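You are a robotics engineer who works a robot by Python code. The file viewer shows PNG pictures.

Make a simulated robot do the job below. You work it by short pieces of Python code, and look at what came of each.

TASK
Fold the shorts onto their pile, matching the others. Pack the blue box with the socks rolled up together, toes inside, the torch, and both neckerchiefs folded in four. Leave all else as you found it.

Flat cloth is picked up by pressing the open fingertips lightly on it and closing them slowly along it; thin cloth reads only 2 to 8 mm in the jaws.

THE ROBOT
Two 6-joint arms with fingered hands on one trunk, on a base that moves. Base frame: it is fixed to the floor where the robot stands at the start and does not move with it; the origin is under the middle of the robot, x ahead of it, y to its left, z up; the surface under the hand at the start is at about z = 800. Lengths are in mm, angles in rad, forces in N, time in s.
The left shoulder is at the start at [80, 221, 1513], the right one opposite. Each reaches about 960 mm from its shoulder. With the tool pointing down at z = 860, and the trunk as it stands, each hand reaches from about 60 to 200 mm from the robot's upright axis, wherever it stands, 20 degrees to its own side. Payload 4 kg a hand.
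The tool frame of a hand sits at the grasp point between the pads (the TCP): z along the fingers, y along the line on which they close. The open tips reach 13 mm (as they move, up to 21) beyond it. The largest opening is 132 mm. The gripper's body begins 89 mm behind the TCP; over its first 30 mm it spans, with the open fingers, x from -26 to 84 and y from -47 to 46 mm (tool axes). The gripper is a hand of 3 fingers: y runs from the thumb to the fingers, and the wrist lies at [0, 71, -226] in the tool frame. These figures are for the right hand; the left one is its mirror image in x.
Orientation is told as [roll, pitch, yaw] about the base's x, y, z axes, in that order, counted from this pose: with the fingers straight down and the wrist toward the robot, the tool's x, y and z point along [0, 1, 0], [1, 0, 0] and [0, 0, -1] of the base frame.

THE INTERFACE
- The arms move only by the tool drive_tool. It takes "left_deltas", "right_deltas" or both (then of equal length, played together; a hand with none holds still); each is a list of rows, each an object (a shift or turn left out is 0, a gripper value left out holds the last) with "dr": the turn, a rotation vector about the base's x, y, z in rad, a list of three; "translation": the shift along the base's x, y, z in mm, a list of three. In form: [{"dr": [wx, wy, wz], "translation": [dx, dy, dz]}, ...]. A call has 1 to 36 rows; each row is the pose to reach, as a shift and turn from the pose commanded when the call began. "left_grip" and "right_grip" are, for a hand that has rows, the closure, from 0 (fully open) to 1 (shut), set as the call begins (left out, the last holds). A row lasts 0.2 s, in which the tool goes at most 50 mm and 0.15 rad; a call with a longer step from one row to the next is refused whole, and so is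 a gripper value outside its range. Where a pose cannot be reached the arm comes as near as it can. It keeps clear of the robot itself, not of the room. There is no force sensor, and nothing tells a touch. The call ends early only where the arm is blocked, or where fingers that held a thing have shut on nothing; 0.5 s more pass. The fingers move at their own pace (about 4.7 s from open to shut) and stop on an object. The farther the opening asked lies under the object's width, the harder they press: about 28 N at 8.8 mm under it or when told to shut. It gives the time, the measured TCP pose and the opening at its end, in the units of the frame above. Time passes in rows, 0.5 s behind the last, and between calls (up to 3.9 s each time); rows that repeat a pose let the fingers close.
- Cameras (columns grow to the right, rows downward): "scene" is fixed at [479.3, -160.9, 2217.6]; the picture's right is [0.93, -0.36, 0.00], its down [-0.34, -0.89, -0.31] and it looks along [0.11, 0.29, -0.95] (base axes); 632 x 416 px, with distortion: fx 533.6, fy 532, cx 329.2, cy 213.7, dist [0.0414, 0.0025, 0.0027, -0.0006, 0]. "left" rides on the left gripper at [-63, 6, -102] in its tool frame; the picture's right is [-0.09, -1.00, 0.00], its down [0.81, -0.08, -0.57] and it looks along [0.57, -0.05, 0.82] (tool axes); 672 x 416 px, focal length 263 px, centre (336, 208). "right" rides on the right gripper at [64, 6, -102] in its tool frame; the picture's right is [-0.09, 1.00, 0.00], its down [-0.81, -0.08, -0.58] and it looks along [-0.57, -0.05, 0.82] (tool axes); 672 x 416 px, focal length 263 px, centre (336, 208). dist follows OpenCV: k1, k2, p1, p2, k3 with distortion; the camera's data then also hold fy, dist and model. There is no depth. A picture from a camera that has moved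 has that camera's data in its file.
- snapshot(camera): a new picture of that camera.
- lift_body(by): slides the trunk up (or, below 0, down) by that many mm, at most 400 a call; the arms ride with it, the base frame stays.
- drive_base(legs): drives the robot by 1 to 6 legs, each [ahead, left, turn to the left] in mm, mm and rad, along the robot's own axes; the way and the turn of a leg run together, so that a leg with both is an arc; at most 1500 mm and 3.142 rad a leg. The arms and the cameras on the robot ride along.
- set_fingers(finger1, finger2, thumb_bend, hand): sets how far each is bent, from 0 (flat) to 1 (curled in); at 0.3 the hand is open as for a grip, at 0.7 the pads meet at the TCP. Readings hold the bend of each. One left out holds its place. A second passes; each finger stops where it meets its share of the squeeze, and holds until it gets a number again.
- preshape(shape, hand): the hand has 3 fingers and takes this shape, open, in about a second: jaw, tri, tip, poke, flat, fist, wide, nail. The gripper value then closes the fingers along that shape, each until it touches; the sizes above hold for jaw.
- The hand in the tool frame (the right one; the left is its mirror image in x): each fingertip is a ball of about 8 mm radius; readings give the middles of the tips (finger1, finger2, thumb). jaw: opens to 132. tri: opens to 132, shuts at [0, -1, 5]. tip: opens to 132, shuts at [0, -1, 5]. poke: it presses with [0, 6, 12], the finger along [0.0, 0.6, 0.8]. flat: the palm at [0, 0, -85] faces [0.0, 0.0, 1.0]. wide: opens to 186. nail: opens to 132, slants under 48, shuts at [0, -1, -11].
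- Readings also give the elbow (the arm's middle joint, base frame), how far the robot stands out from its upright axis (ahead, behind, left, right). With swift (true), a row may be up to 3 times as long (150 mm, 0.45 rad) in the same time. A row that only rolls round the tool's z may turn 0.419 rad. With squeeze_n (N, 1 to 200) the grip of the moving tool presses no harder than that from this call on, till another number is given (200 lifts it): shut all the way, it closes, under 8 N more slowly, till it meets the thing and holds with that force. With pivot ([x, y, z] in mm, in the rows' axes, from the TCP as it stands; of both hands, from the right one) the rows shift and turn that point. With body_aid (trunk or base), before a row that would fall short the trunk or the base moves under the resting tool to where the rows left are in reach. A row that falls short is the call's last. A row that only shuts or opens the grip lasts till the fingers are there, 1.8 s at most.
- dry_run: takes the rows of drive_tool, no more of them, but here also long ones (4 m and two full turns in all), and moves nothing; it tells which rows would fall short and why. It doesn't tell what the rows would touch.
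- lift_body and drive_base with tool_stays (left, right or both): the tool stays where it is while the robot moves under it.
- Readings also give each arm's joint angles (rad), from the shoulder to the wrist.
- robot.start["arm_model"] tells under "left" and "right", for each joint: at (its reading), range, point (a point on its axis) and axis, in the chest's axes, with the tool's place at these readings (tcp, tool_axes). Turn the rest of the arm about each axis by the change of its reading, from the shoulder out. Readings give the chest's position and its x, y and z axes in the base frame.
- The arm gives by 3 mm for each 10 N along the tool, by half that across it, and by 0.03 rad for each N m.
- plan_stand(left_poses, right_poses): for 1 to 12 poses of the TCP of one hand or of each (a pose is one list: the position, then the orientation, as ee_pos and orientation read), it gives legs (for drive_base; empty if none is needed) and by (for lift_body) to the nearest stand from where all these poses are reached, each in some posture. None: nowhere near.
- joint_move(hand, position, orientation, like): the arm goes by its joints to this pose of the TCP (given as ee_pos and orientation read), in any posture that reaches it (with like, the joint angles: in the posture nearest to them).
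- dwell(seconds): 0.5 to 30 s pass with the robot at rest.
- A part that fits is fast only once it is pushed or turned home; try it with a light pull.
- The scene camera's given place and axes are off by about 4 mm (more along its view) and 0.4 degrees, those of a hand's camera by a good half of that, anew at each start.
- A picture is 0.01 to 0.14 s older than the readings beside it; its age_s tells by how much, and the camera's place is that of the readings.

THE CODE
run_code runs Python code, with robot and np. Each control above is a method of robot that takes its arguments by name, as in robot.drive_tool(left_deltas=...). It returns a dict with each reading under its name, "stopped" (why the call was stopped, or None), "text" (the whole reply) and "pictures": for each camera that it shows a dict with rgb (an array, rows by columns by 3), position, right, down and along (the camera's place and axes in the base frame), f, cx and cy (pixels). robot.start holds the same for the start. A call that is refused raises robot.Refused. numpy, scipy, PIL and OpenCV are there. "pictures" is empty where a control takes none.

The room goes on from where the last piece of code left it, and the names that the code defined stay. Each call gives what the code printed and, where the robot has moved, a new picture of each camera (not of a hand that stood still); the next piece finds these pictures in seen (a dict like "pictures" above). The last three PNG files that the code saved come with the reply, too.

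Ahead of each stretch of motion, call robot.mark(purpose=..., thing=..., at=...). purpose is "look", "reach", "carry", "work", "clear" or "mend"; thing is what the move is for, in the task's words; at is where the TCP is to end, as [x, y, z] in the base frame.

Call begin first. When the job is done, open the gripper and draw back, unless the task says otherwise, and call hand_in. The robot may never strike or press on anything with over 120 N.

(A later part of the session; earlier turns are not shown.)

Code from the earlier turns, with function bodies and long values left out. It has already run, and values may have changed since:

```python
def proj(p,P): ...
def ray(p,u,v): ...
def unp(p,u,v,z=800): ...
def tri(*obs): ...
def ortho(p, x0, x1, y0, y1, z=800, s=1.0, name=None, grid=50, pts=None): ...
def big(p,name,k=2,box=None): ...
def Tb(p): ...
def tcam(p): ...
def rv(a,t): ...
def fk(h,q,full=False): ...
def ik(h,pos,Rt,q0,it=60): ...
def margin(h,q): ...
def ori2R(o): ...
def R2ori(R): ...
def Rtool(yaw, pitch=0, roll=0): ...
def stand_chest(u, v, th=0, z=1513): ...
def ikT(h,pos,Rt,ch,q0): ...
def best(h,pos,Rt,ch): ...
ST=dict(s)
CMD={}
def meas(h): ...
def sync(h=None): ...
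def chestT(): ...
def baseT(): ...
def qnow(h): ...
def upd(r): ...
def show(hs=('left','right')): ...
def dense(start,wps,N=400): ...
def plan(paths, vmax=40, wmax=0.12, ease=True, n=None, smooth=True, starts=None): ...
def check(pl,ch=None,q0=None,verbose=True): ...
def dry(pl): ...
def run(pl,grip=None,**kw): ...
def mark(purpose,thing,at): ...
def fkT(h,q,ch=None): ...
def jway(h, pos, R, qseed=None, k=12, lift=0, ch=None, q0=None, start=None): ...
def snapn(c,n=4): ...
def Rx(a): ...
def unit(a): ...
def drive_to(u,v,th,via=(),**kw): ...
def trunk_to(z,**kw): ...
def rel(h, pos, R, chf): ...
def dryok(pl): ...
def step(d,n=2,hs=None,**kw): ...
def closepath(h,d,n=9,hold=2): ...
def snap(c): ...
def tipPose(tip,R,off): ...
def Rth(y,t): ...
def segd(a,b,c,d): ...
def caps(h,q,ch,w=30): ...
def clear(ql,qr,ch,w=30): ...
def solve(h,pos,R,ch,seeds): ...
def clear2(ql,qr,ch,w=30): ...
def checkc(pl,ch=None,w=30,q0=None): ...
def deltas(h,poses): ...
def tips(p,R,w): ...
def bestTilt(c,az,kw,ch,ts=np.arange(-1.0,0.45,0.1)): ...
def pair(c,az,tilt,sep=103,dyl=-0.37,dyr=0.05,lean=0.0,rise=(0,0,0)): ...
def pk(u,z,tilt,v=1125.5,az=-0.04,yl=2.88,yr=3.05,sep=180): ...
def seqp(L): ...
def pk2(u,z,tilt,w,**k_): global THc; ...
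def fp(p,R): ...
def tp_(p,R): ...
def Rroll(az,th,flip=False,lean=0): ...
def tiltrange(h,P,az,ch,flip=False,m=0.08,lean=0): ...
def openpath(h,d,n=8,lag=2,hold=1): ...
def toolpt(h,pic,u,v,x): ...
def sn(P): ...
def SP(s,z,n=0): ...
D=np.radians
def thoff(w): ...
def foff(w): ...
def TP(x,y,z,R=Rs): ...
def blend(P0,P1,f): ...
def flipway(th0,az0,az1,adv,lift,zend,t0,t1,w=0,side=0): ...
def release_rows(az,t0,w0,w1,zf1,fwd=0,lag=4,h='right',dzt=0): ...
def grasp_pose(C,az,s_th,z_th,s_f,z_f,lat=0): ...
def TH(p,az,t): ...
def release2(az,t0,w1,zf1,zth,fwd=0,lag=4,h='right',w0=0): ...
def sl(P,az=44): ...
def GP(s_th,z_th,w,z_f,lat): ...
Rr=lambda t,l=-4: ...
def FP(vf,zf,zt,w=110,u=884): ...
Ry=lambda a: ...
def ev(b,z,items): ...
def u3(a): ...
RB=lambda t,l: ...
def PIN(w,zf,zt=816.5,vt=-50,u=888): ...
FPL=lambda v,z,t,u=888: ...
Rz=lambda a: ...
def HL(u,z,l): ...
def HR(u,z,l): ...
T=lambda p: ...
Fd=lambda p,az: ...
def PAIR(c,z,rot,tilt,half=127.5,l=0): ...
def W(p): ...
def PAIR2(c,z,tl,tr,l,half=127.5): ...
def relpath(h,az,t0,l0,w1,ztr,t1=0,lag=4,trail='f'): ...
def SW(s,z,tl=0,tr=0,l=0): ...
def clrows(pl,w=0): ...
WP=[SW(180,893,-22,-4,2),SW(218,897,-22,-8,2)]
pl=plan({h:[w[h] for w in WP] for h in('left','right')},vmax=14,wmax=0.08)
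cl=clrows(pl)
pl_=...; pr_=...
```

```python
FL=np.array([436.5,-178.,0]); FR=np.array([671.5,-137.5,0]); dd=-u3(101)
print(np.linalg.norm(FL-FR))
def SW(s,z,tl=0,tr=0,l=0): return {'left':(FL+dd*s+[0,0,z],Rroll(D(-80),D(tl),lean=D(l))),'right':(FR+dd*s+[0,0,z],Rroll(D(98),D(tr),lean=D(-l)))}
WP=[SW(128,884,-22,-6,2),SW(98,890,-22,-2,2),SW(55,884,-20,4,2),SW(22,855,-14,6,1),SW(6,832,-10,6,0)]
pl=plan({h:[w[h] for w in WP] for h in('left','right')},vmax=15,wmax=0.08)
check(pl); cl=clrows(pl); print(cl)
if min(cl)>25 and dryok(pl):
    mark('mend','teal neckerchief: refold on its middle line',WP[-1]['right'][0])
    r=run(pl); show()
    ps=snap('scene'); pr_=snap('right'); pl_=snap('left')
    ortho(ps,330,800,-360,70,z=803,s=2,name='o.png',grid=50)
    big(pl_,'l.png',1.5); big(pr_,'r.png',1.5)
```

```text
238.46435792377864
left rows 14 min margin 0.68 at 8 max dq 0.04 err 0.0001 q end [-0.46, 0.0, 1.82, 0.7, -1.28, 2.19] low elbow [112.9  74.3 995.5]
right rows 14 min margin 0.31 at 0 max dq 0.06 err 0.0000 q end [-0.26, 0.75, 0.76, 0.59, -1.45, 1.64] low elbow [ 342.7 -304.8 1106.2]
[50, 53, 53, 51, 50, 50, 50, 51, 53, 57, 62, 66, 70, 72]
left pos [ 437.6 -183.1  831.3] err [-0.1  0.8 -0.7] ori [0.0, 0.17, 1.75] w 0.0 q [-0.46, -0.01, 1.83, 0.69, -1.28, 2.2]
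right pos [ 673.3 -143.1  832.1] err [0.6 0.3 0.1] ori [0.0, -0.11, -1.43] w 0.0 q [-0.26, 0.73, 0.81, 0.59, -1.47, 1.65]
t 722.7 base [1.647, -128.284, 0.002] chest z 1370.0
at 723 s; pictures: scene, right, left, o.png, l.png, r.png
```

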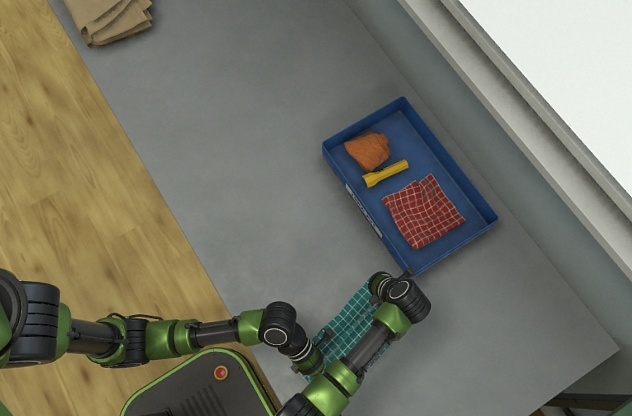

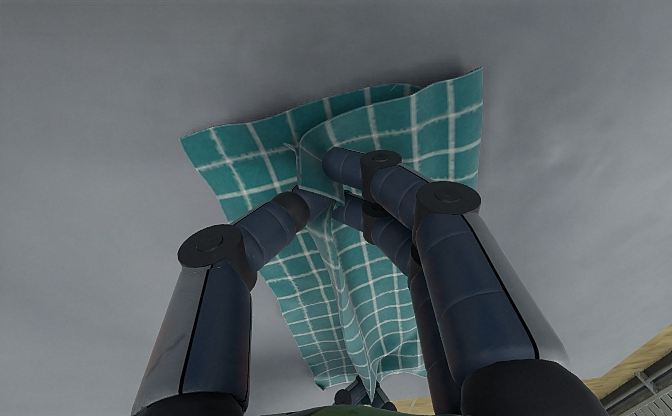

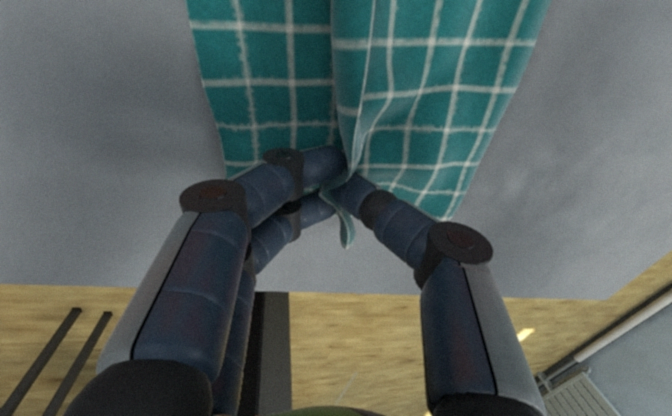

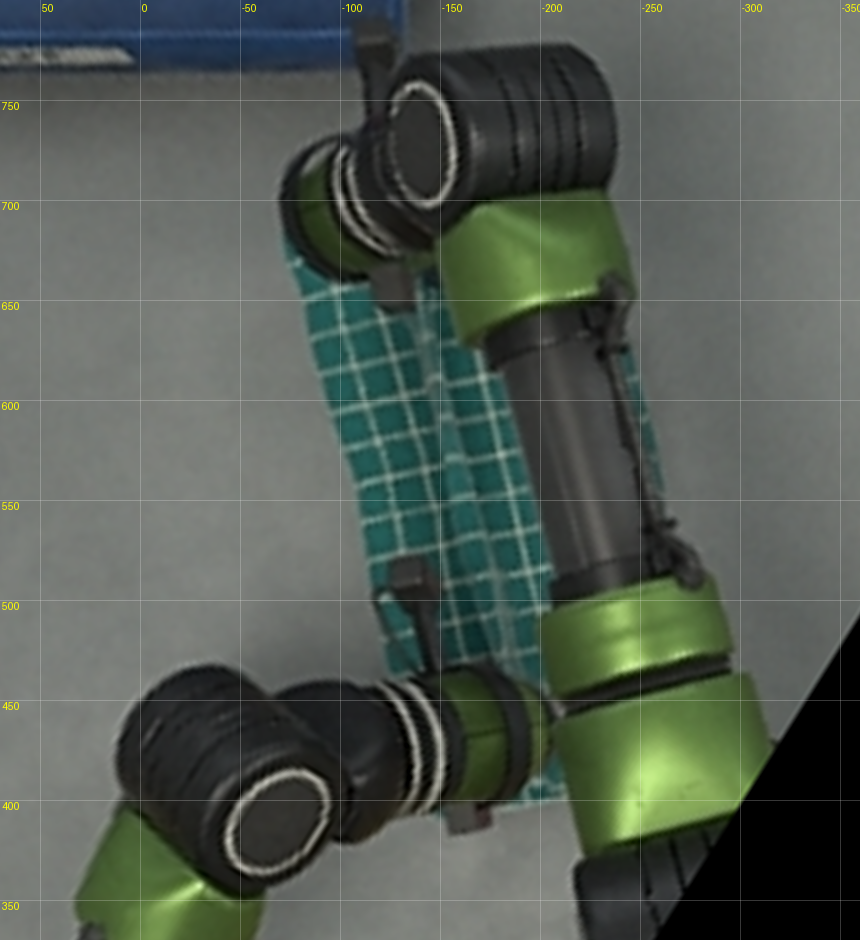

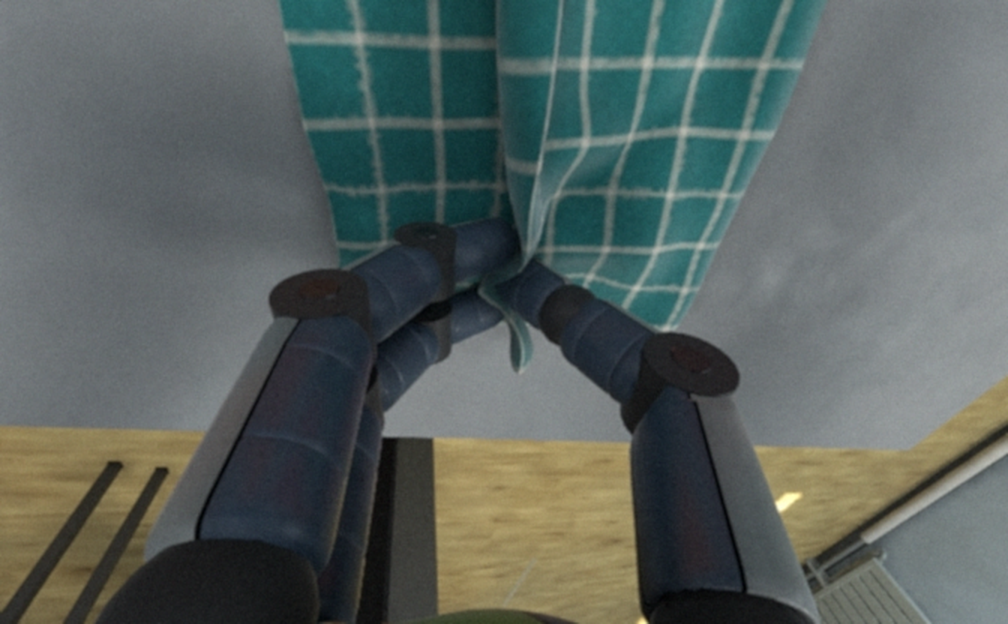

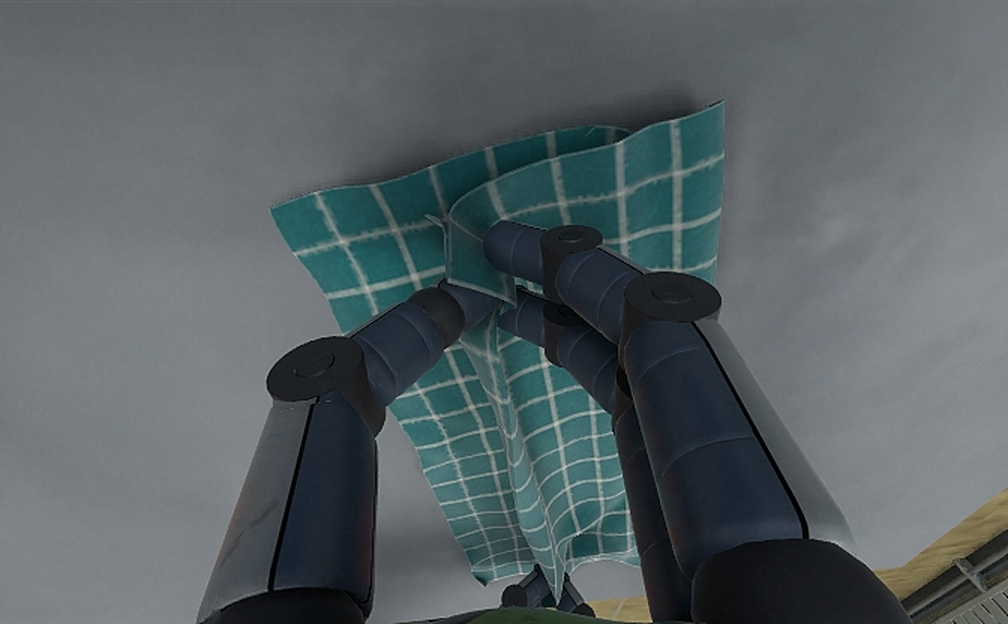

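```python
print(ST['left_bend'],ST['right_bend'],ST['left_fingertips'],ST['right_fingertips'])
WP=[SW(2,822,-4,2,0),SW(0,814.6,0,0,0)]
pl=plan({h:[w[h] for w in WP] for h in('left','right')},vmax=8,wmax=0.07)
check(pl); cl=clrows(pl); print(cl)
mark('work','teal neckerchief: lay the edge flat',WP[-1]['right'][0])
r=run(pl); show()
r=upd(robot.set_fingers(finger1=0.69,finger2=0.69,thumb_bend=0.41,hand='right'))
r=upd(robot.set_fingers(finger1=0.41,finger2=0.41,thumb_bend=0.69,hand='left')); show()
print(ST['left_bend'],ST['right_bend'],ST['left_fingertips'],ST['right_fingertips'])
ps=snap('scene'); pr_=snap('right'); pl_=snap('left')
ortho(ps,330,800,-360,70,z=803,s=2,name='o.png',grid=50)
big(pl_,'l.png',1.5); big(pr_,'r.png',1.5)
```

```text
[0.71, 0.71, 0.71] [0.72, 0.72, 0.7] [[-11.3, 5.5, 4.4], [11.9, 5.0, 4.2], [-0.5, -5.3, 2.5]] [[12.3, 2.4, 4.5], [-11.8, 1.4, 4.5], [0.8, -8.7, 4.1]]
left rows 5 min margin 0.66 at 4 max dq 0.05 err 0.0000 q end [-0.52, 0.05, 1.75, 0.53, -1.34, 2.27] low elbow [114.9  73.5 995.7]
right rows 5 min margin 0.56 at 0 max dq 0.05 err 0.0000 q end [-0.23, 0.77, 0.66, 0.71, -1.4, 1.55] low elbow [ 351.8 -277.9 1122.2]
[72, 69, 63, 58, 56]
left pos [ 437.1 -177.8  815.2] err [0.6 0.2 0.6] ori [0.0, 0.01, 1.75] w 0.0 q [-0.52, 0.04, 1.77, 0.53, -1.34, 2.28]
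right pos [ 672.1 -137.1  815.6] err [0.6 0.4 1. ] ori [0.0, -0.0, -1.43] w 0.0 q [-0.24, 0.74, 0.72, 0.7, -1.42, 1.57]
t 724.0 base [1.647, -128.284, 0.002] chest z 1370.2
left pos [ 436.7 -177.6  816.1] err [0.2 0.4 1.5] ori [-0.0, -0.0, 1.74] w 44.9 q [-0.53, 0.05, 1.77, 0.52, -1.35, 2.28]
right pos [ 672.  -137.1  814.8] err [0.5 0.4 0.2] ori [0.0, -0.0, -1.43] w 52.0 q [-0.24, 0.74, 0.72, 0.7, -1.42, 1.57]
t 726.5 base [1.647, -128.284, 0.002] chest z 1369.9
[0.46, 0.45, 0.69] [0.69, 0.7, 0.41] [[-12.0, 47.8, 6.8], [12.3, 48.5, 6.7], [0.4, -11.3, 3.8]] [[11.4, 8.6, 4.4], [-11.9, 9.3, 4.8], [0.0, -57.6, 4.3]]
at 726 s; pictures: scene, right, left, o.png, l.png, r.png
```

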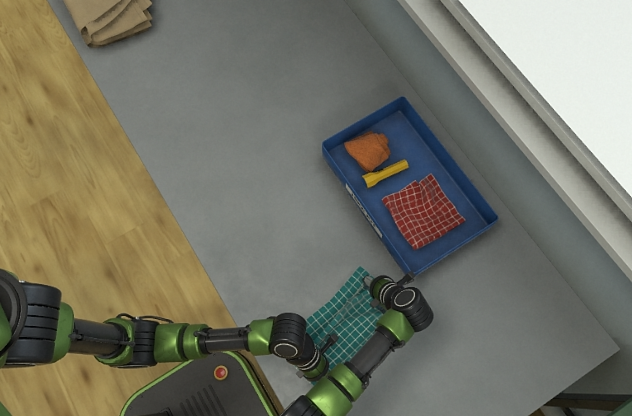

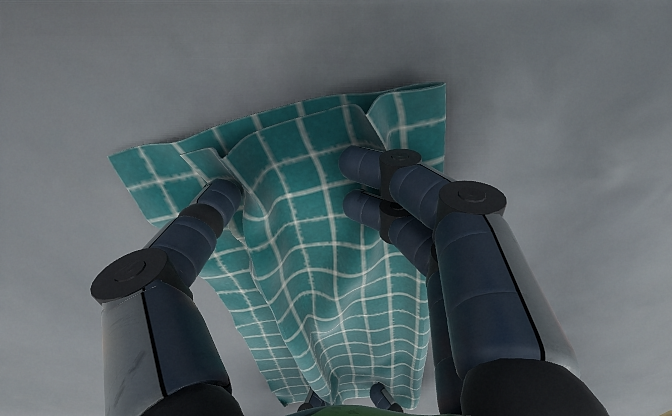

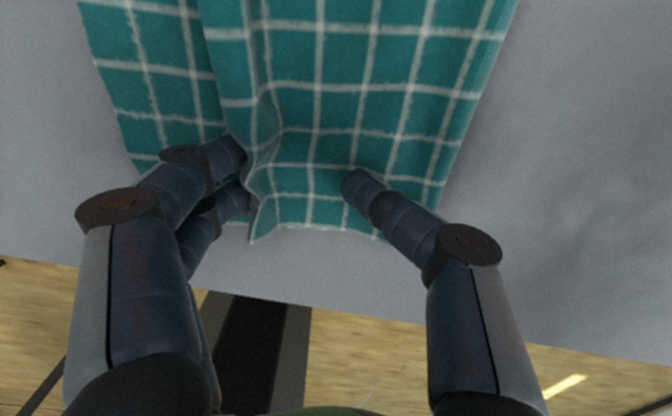

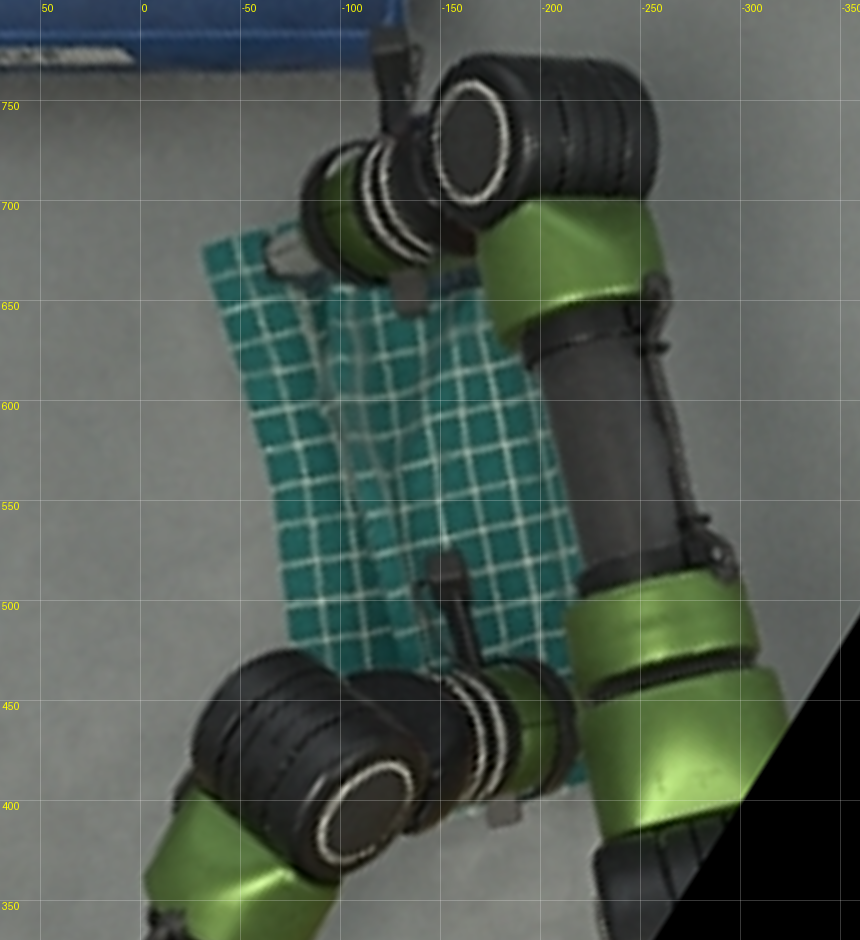

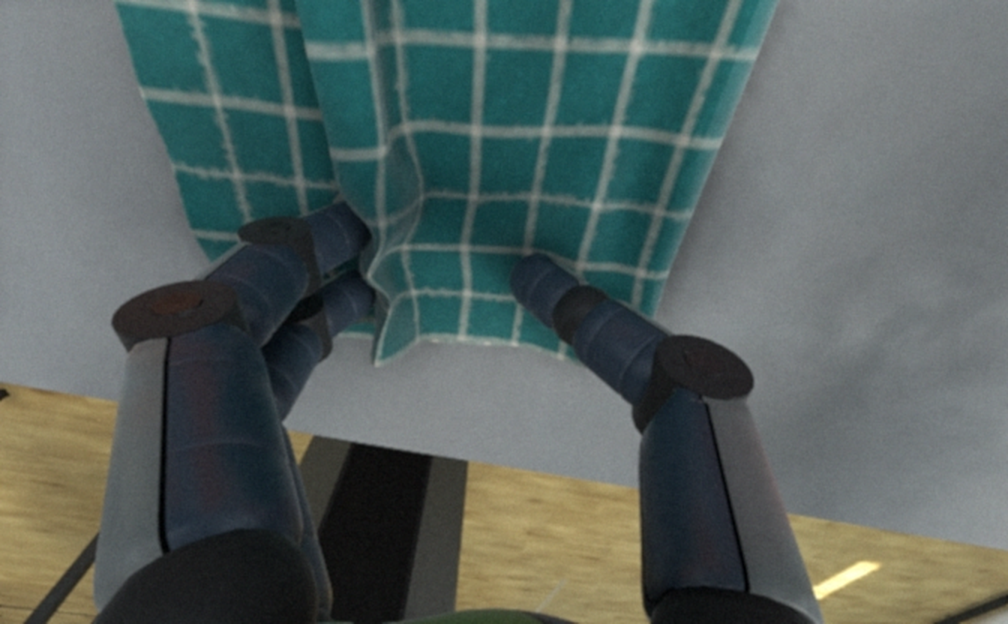

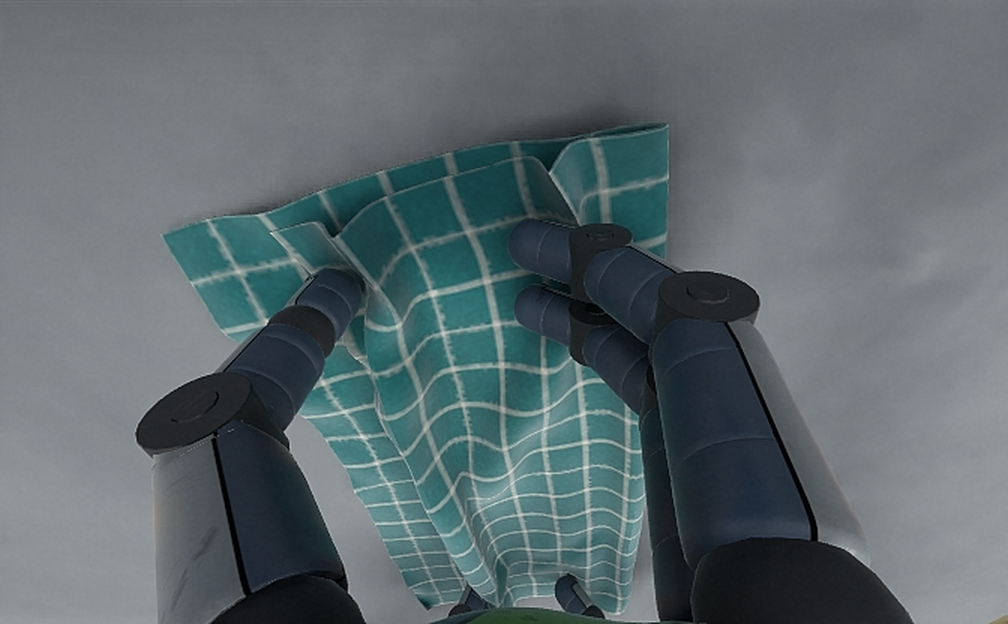

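```python
big(pr_,'r.png',4,(100,100,370,416)); big(pl_,'l.png',4,(70,0,350,260))
ortho(pr_,370,740,-250,-10,z=804,s=3,name='o2.png',grid=20)
```

```text
at 726 s; pictures: r.png, l.png, o2.png
```

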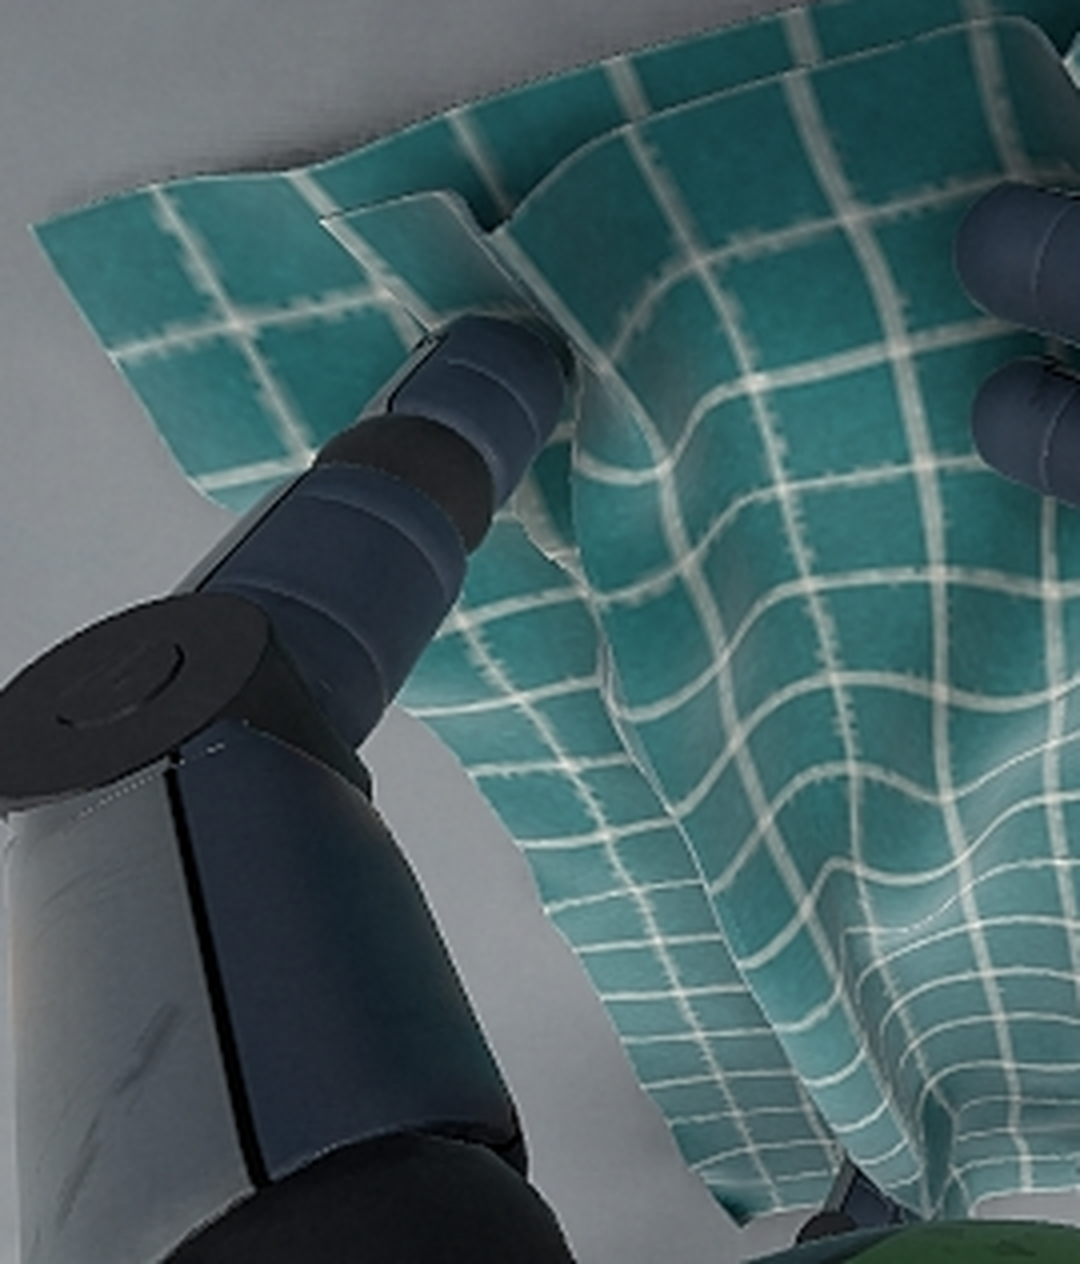

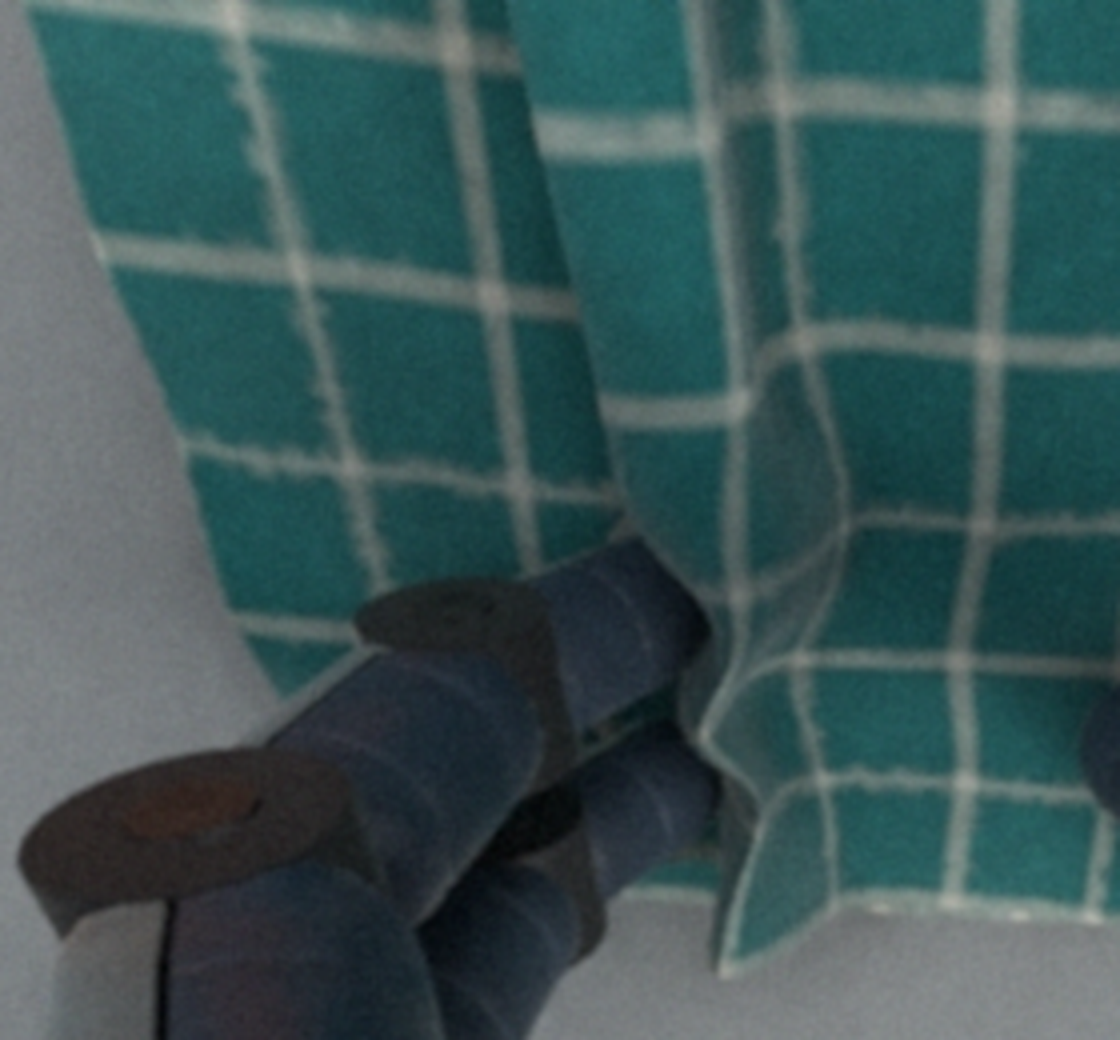

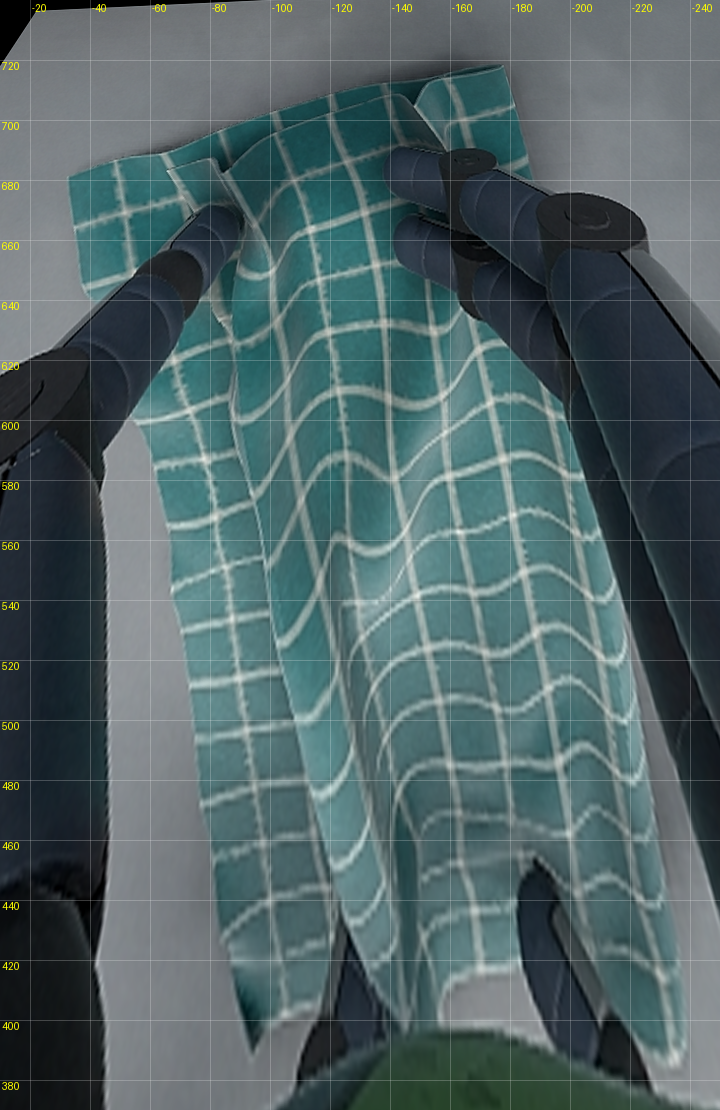

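```python
pL,_=CMD['left']; pR,_=CMD['right']
pl={'left':[(np.r_[pL[:2],814.3],Rroll(D(-80),D(1.6)))]*1,'right':[(np.r_[pR[:2],814.3],Rroll(D(98),D(-0.5)))]*1}
mark('mend','teal neckerchief: draw the curled edge out',pl['right'][-1][0])
r=run(pl); show(); print(ST['left_fingertips'],ST['right_fingertips'])
r=upd(robot.set_fingers(finger1=0.55,finger2=0.55,thumb_bend=0.31,hand='right')); show()
print(ST['left_bend'],ST['right_bend'],ST['left_fingertips'],ST['right_fingertips'])
ps=snap('scene'); pr_=snap('right'); pl_=snap('left')
ortho(ps,330,800,-360,70,z=803,s=2,name='o.png',grid=50)
big(pl_,'l.png',1.5); big(pr_,'r.png',1.5)
```

```text
left pos [ 436.8 -177.3  815. ] err [0.3 0.7 0.7] ori [-0.0, -0.02, 1.74] w 51.7 q [-0.54, 0.05, 1.76, 0.5, -1.36, 2.29]
right pos [ 672.4 -136.7  814.8] err [0.9 0.8 0.5] ori [0.0, 0.01, -1.43] w 51.9 q [-0.23, 0.74, 0.71, 0.71, -1.42, 1.56]
t 727.3 base [1.647, -128.284, 0.002] chest z 1370.0
[[-12.0, 54.6, 5.5], [11.9, 54.7, 4.8], [0.3, -10.0, 3.7]] [[11.4, 8.6, 4.4], [-11.9, 9.3, 4.8], [0.0, -57.6, 4.3]]
left pos [ 436.8 -177.1  815. ] err [0.3 0.9 0.7] ori [-0.0, -0.02, 1.74] w 51.7 q [-0.54, 0.05, 1.76, 0.5, -1.35, 2.29]
right pos [ 672.7 -136.8  814.8] err [1.2 0.7 0.5] ori [0.0, 0.01, -1.43] w 90.0 q [-0.23, 0.74, 0.7, 0.71, -1.42, 1.56]
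t 728.2 base [1.667, -128.186, 0.002] chest z 1370.0
[0.41, 0.41, 0.69] [0.56, 0.56, 0.31] [[-12.0, 54.6, 5.5], [11.9, 54.7, 4.8], [0.3, -10.0, 3.7]] [[12.0, 31.0, 5.2], [-11.6, 30.7, 5.5], [-0.1, -72.4, 3.7]]
at 728 s; pictures: scene, right, left, o.png, l.png, r.png
```

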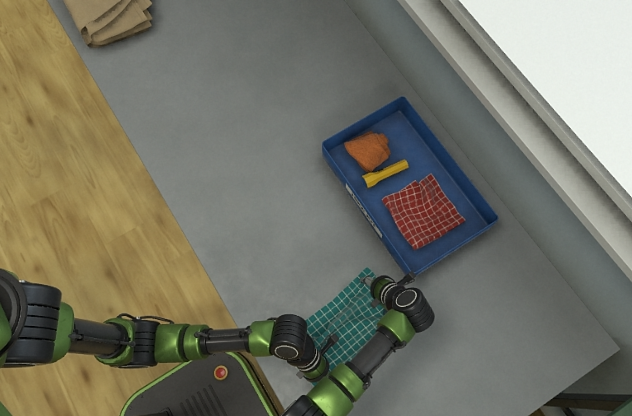

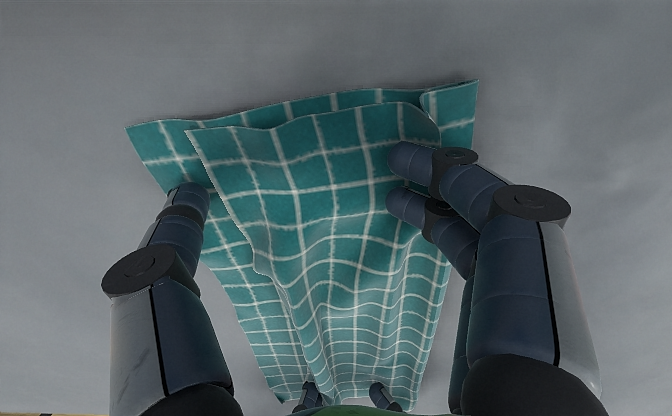

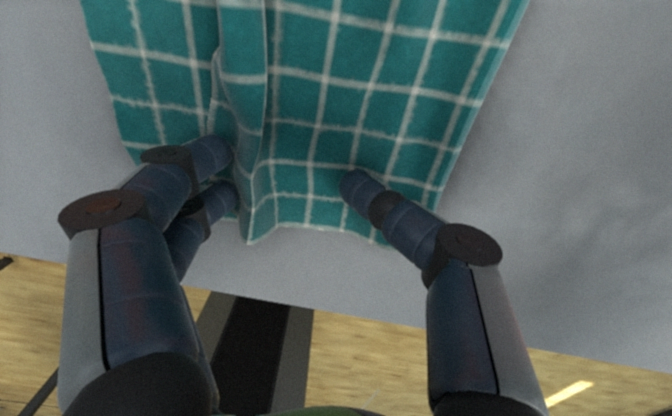

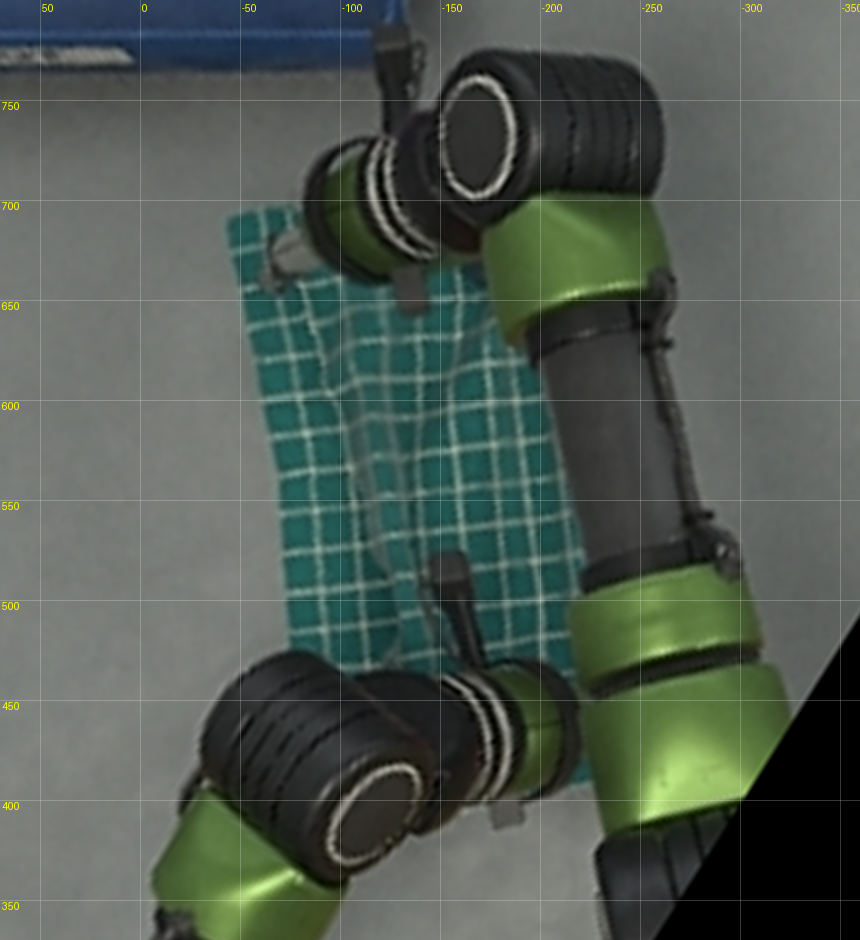

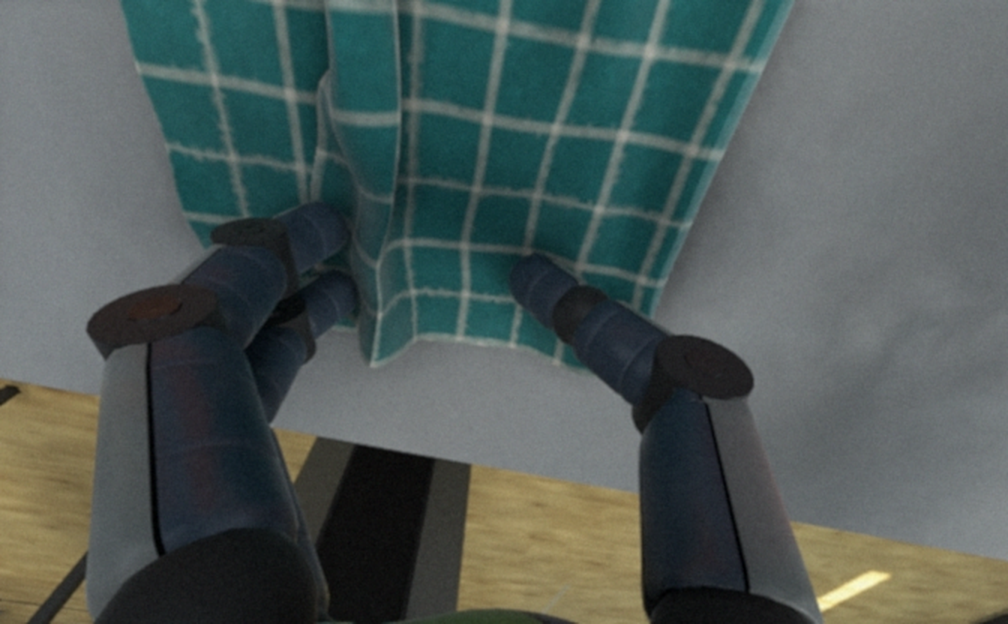

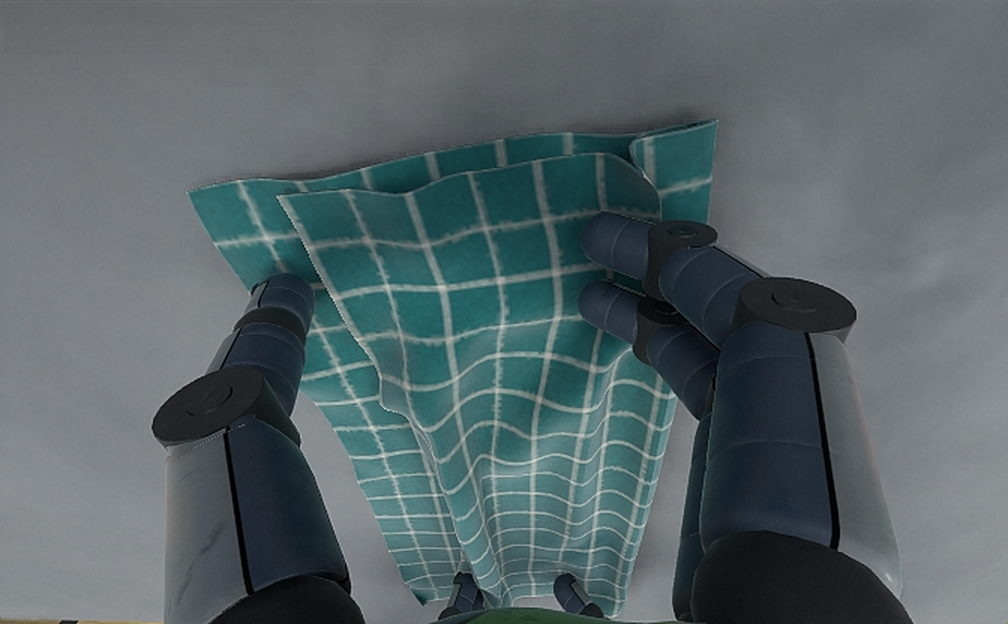

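```python
r=upd(robot.set_fingers(finger1=0.30,finger2=0.30,thumb_bend=0.58,hand='left')); show()
print(ST['left_bend'],ST['left_fingertips'])
ps=snap('scene'); pr_=snap('right'); pl_=snap('left')
ortho(ps,330,800,-360,70,z=803,s=2,name='o.png',grid=50)
big(pl_,'l.png',1.5); big(pr_,'r.png',3.2,(110,70,490,416))
```

```text
left pos [ 436.8 -176.6  815.1] err [0.3 1.4 0.8] ori [-0.01, -0.02, 1.74] w 87.8 q [-0.54, 0.05, 1.76, 0.5, -1.35, 2.29]
right pos [ 672.7 -136.7  814.8] err [1.2 0.8 0.5] ori [-0.0, 0.01, -1.43] w 90.4 q [-0.23, 0.74, 0.7, 0.71, -1.42, 1.56]
t 729.6 base [1.667, -128.186, 0.002] chest z 1370.0
[0.3, 0.3, 0.58] [[-12.4, 74.1, 4.4], [11.7, 74.2, 4.8], [-0.2, -28.1, 3.6]]
at 730 s; pictures: scene, left, o.png, l.png, r.png
```

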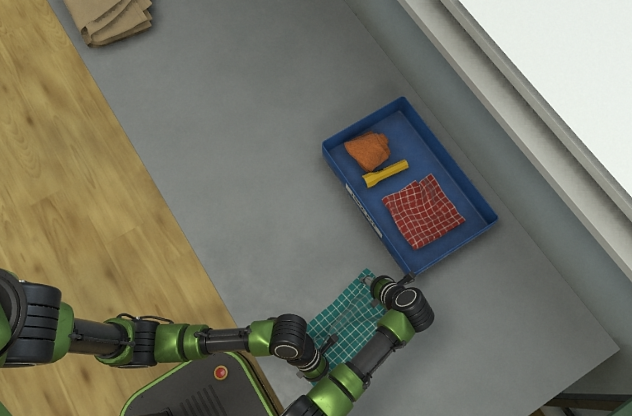

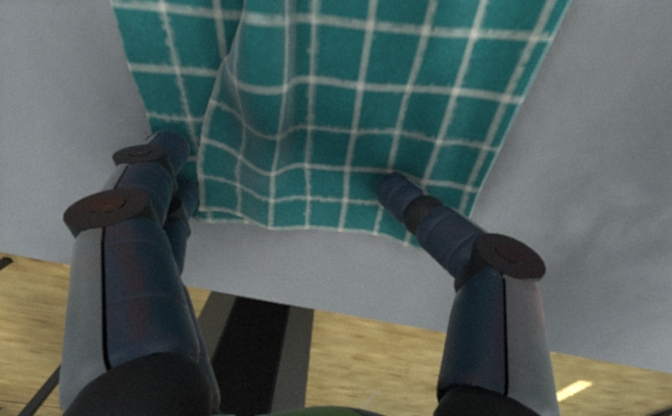

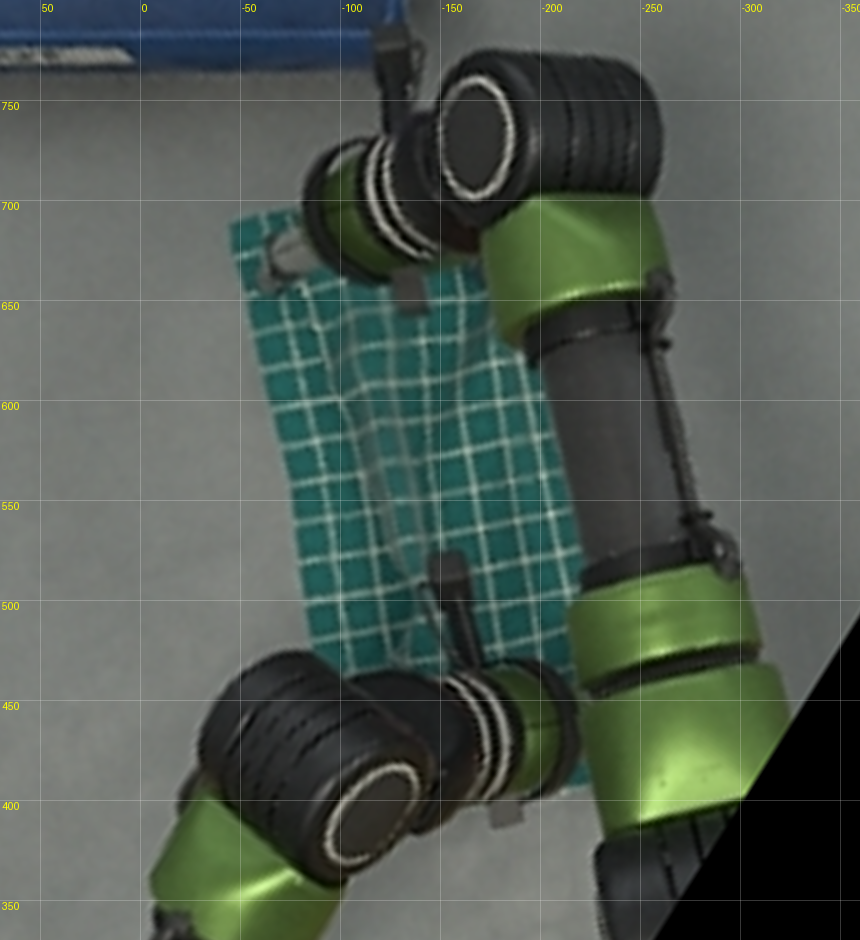

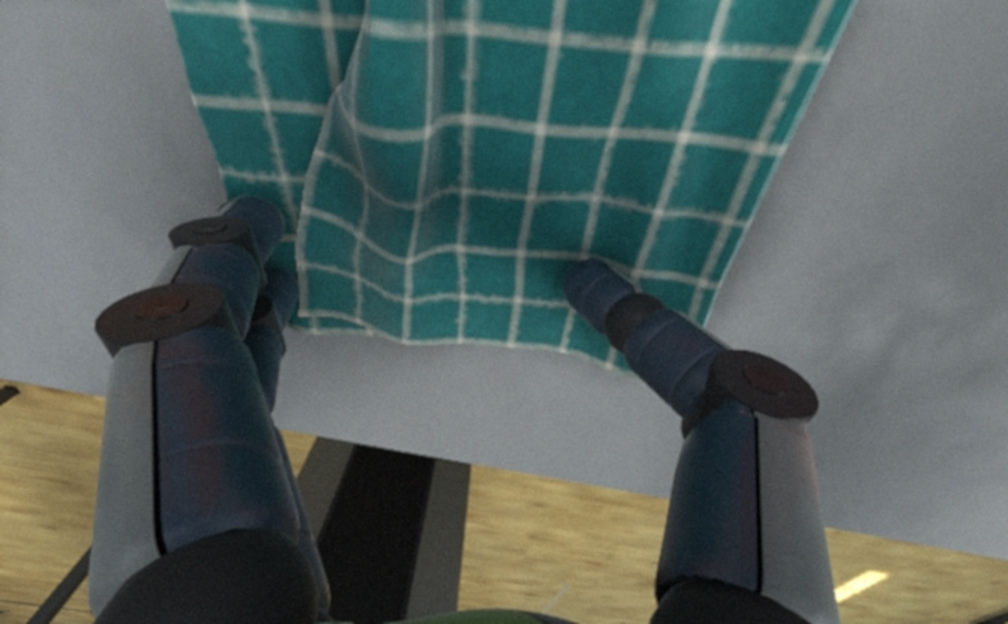

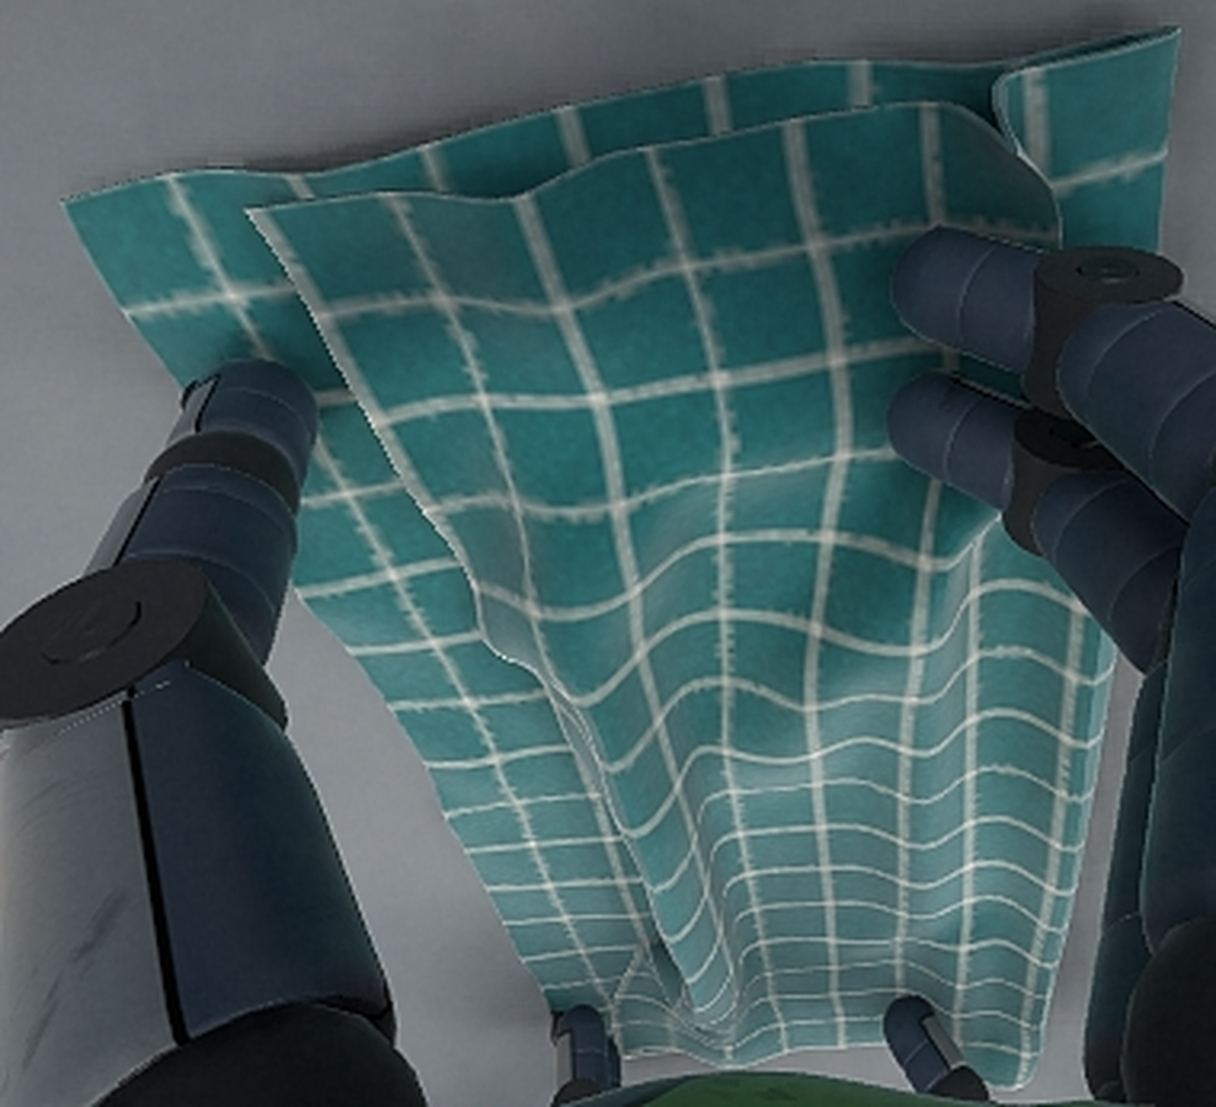

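```python
pL,RL=CMD['left']; pR,RR=CMD['right']
E=np.array([530,-79,0.]); ex=-u3(100)
F=E+ex*120+[0,0,809.3]
Rt=Rroll(D(100),D(-13)); pt,_=tipPose(F+[0,0,26],Rt,foff(84)); print(pt,tips(pt,Rt,84))
paths={'left':[(pL+[0,0,45],RL),((432,-80,905),Rroll(D(-86),0,lean=D(8))),((440,60,935),Rroll(D(-90),D(-10),lean=D(20))),((450,150,940),Rroll(D(-90),D(-20),lean=D(26)))],
       'right':[(pR+[0,0,32],RR),((650,-142,866),Rroll(D(98),D(-5))),((585,-148,866),Rroll(D(100),D(-11))),(pt,Rt)]}
pl=plan(paths,vmax=40,wmax=0.1)
check(pl); cl=clrows(pl,88); print(cl)
if min(cl)>25 and dryok(pl):
    mark('mend','teal neckerchief: uncurl the edge',pt)
    r=run(pl,grip={'right':1-84/132}); show()
    ps=snap('scene'); pr_=snap('right'); pl_=snap('left')
    ortho(ps,330,800,-330,100,z=803,s=2,name='o.png',grid=50)
    big(pr_,'r.png',1.5); big(pl_,'l.png',3,(350,0,672,330))
```

```text
[ 542.7 -150.9  851.6] [[ 562.7 -195.1  835.3]
 [ 539.  -199.3  835.3]
 [ 533.9 -101.2  858.8]]
left rows 12 min margin 0.05 at 11 max dq 0.16 err 0.0001 q end [0.62, -0.07, 2.09, 1.25, -1.96, 1.43] low elbow [ 75.6  92.5 993.4]
right rows 12 min margin 0.31 at 9 max dq 0.10 err 0.0001 q end [-0.17, 0.31, 1.46, 0.94, -1.7, 1.73] low elbow [ 225.3 -325.  1024.8]
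[46, 40, 54, 79, 112, 143, 146, 136, 139, 154, 173, 185]
left pos [450.7 150.9 939.4] err [ 0.7  0.9 -0.6] ori [-0.45, 0.35, 1.57] w 89.7 q [0.63, -0.08, 2.1, 1.25, -1.96, 1.43]
right pos [ 543.5 -149.8  851.7] err [0.8 1.1 0.1] ori [-0.0, 0.22, -1.4] w 82.9 q [-0.17, 0.3, 1.48, 0.93, -1.7, 1.74]
t 732.8 base [1.647, -128.284, 0.002] chest z 1370.0
at 733 s; pictures: scene, right, left, o.png, r.png, l.png
```

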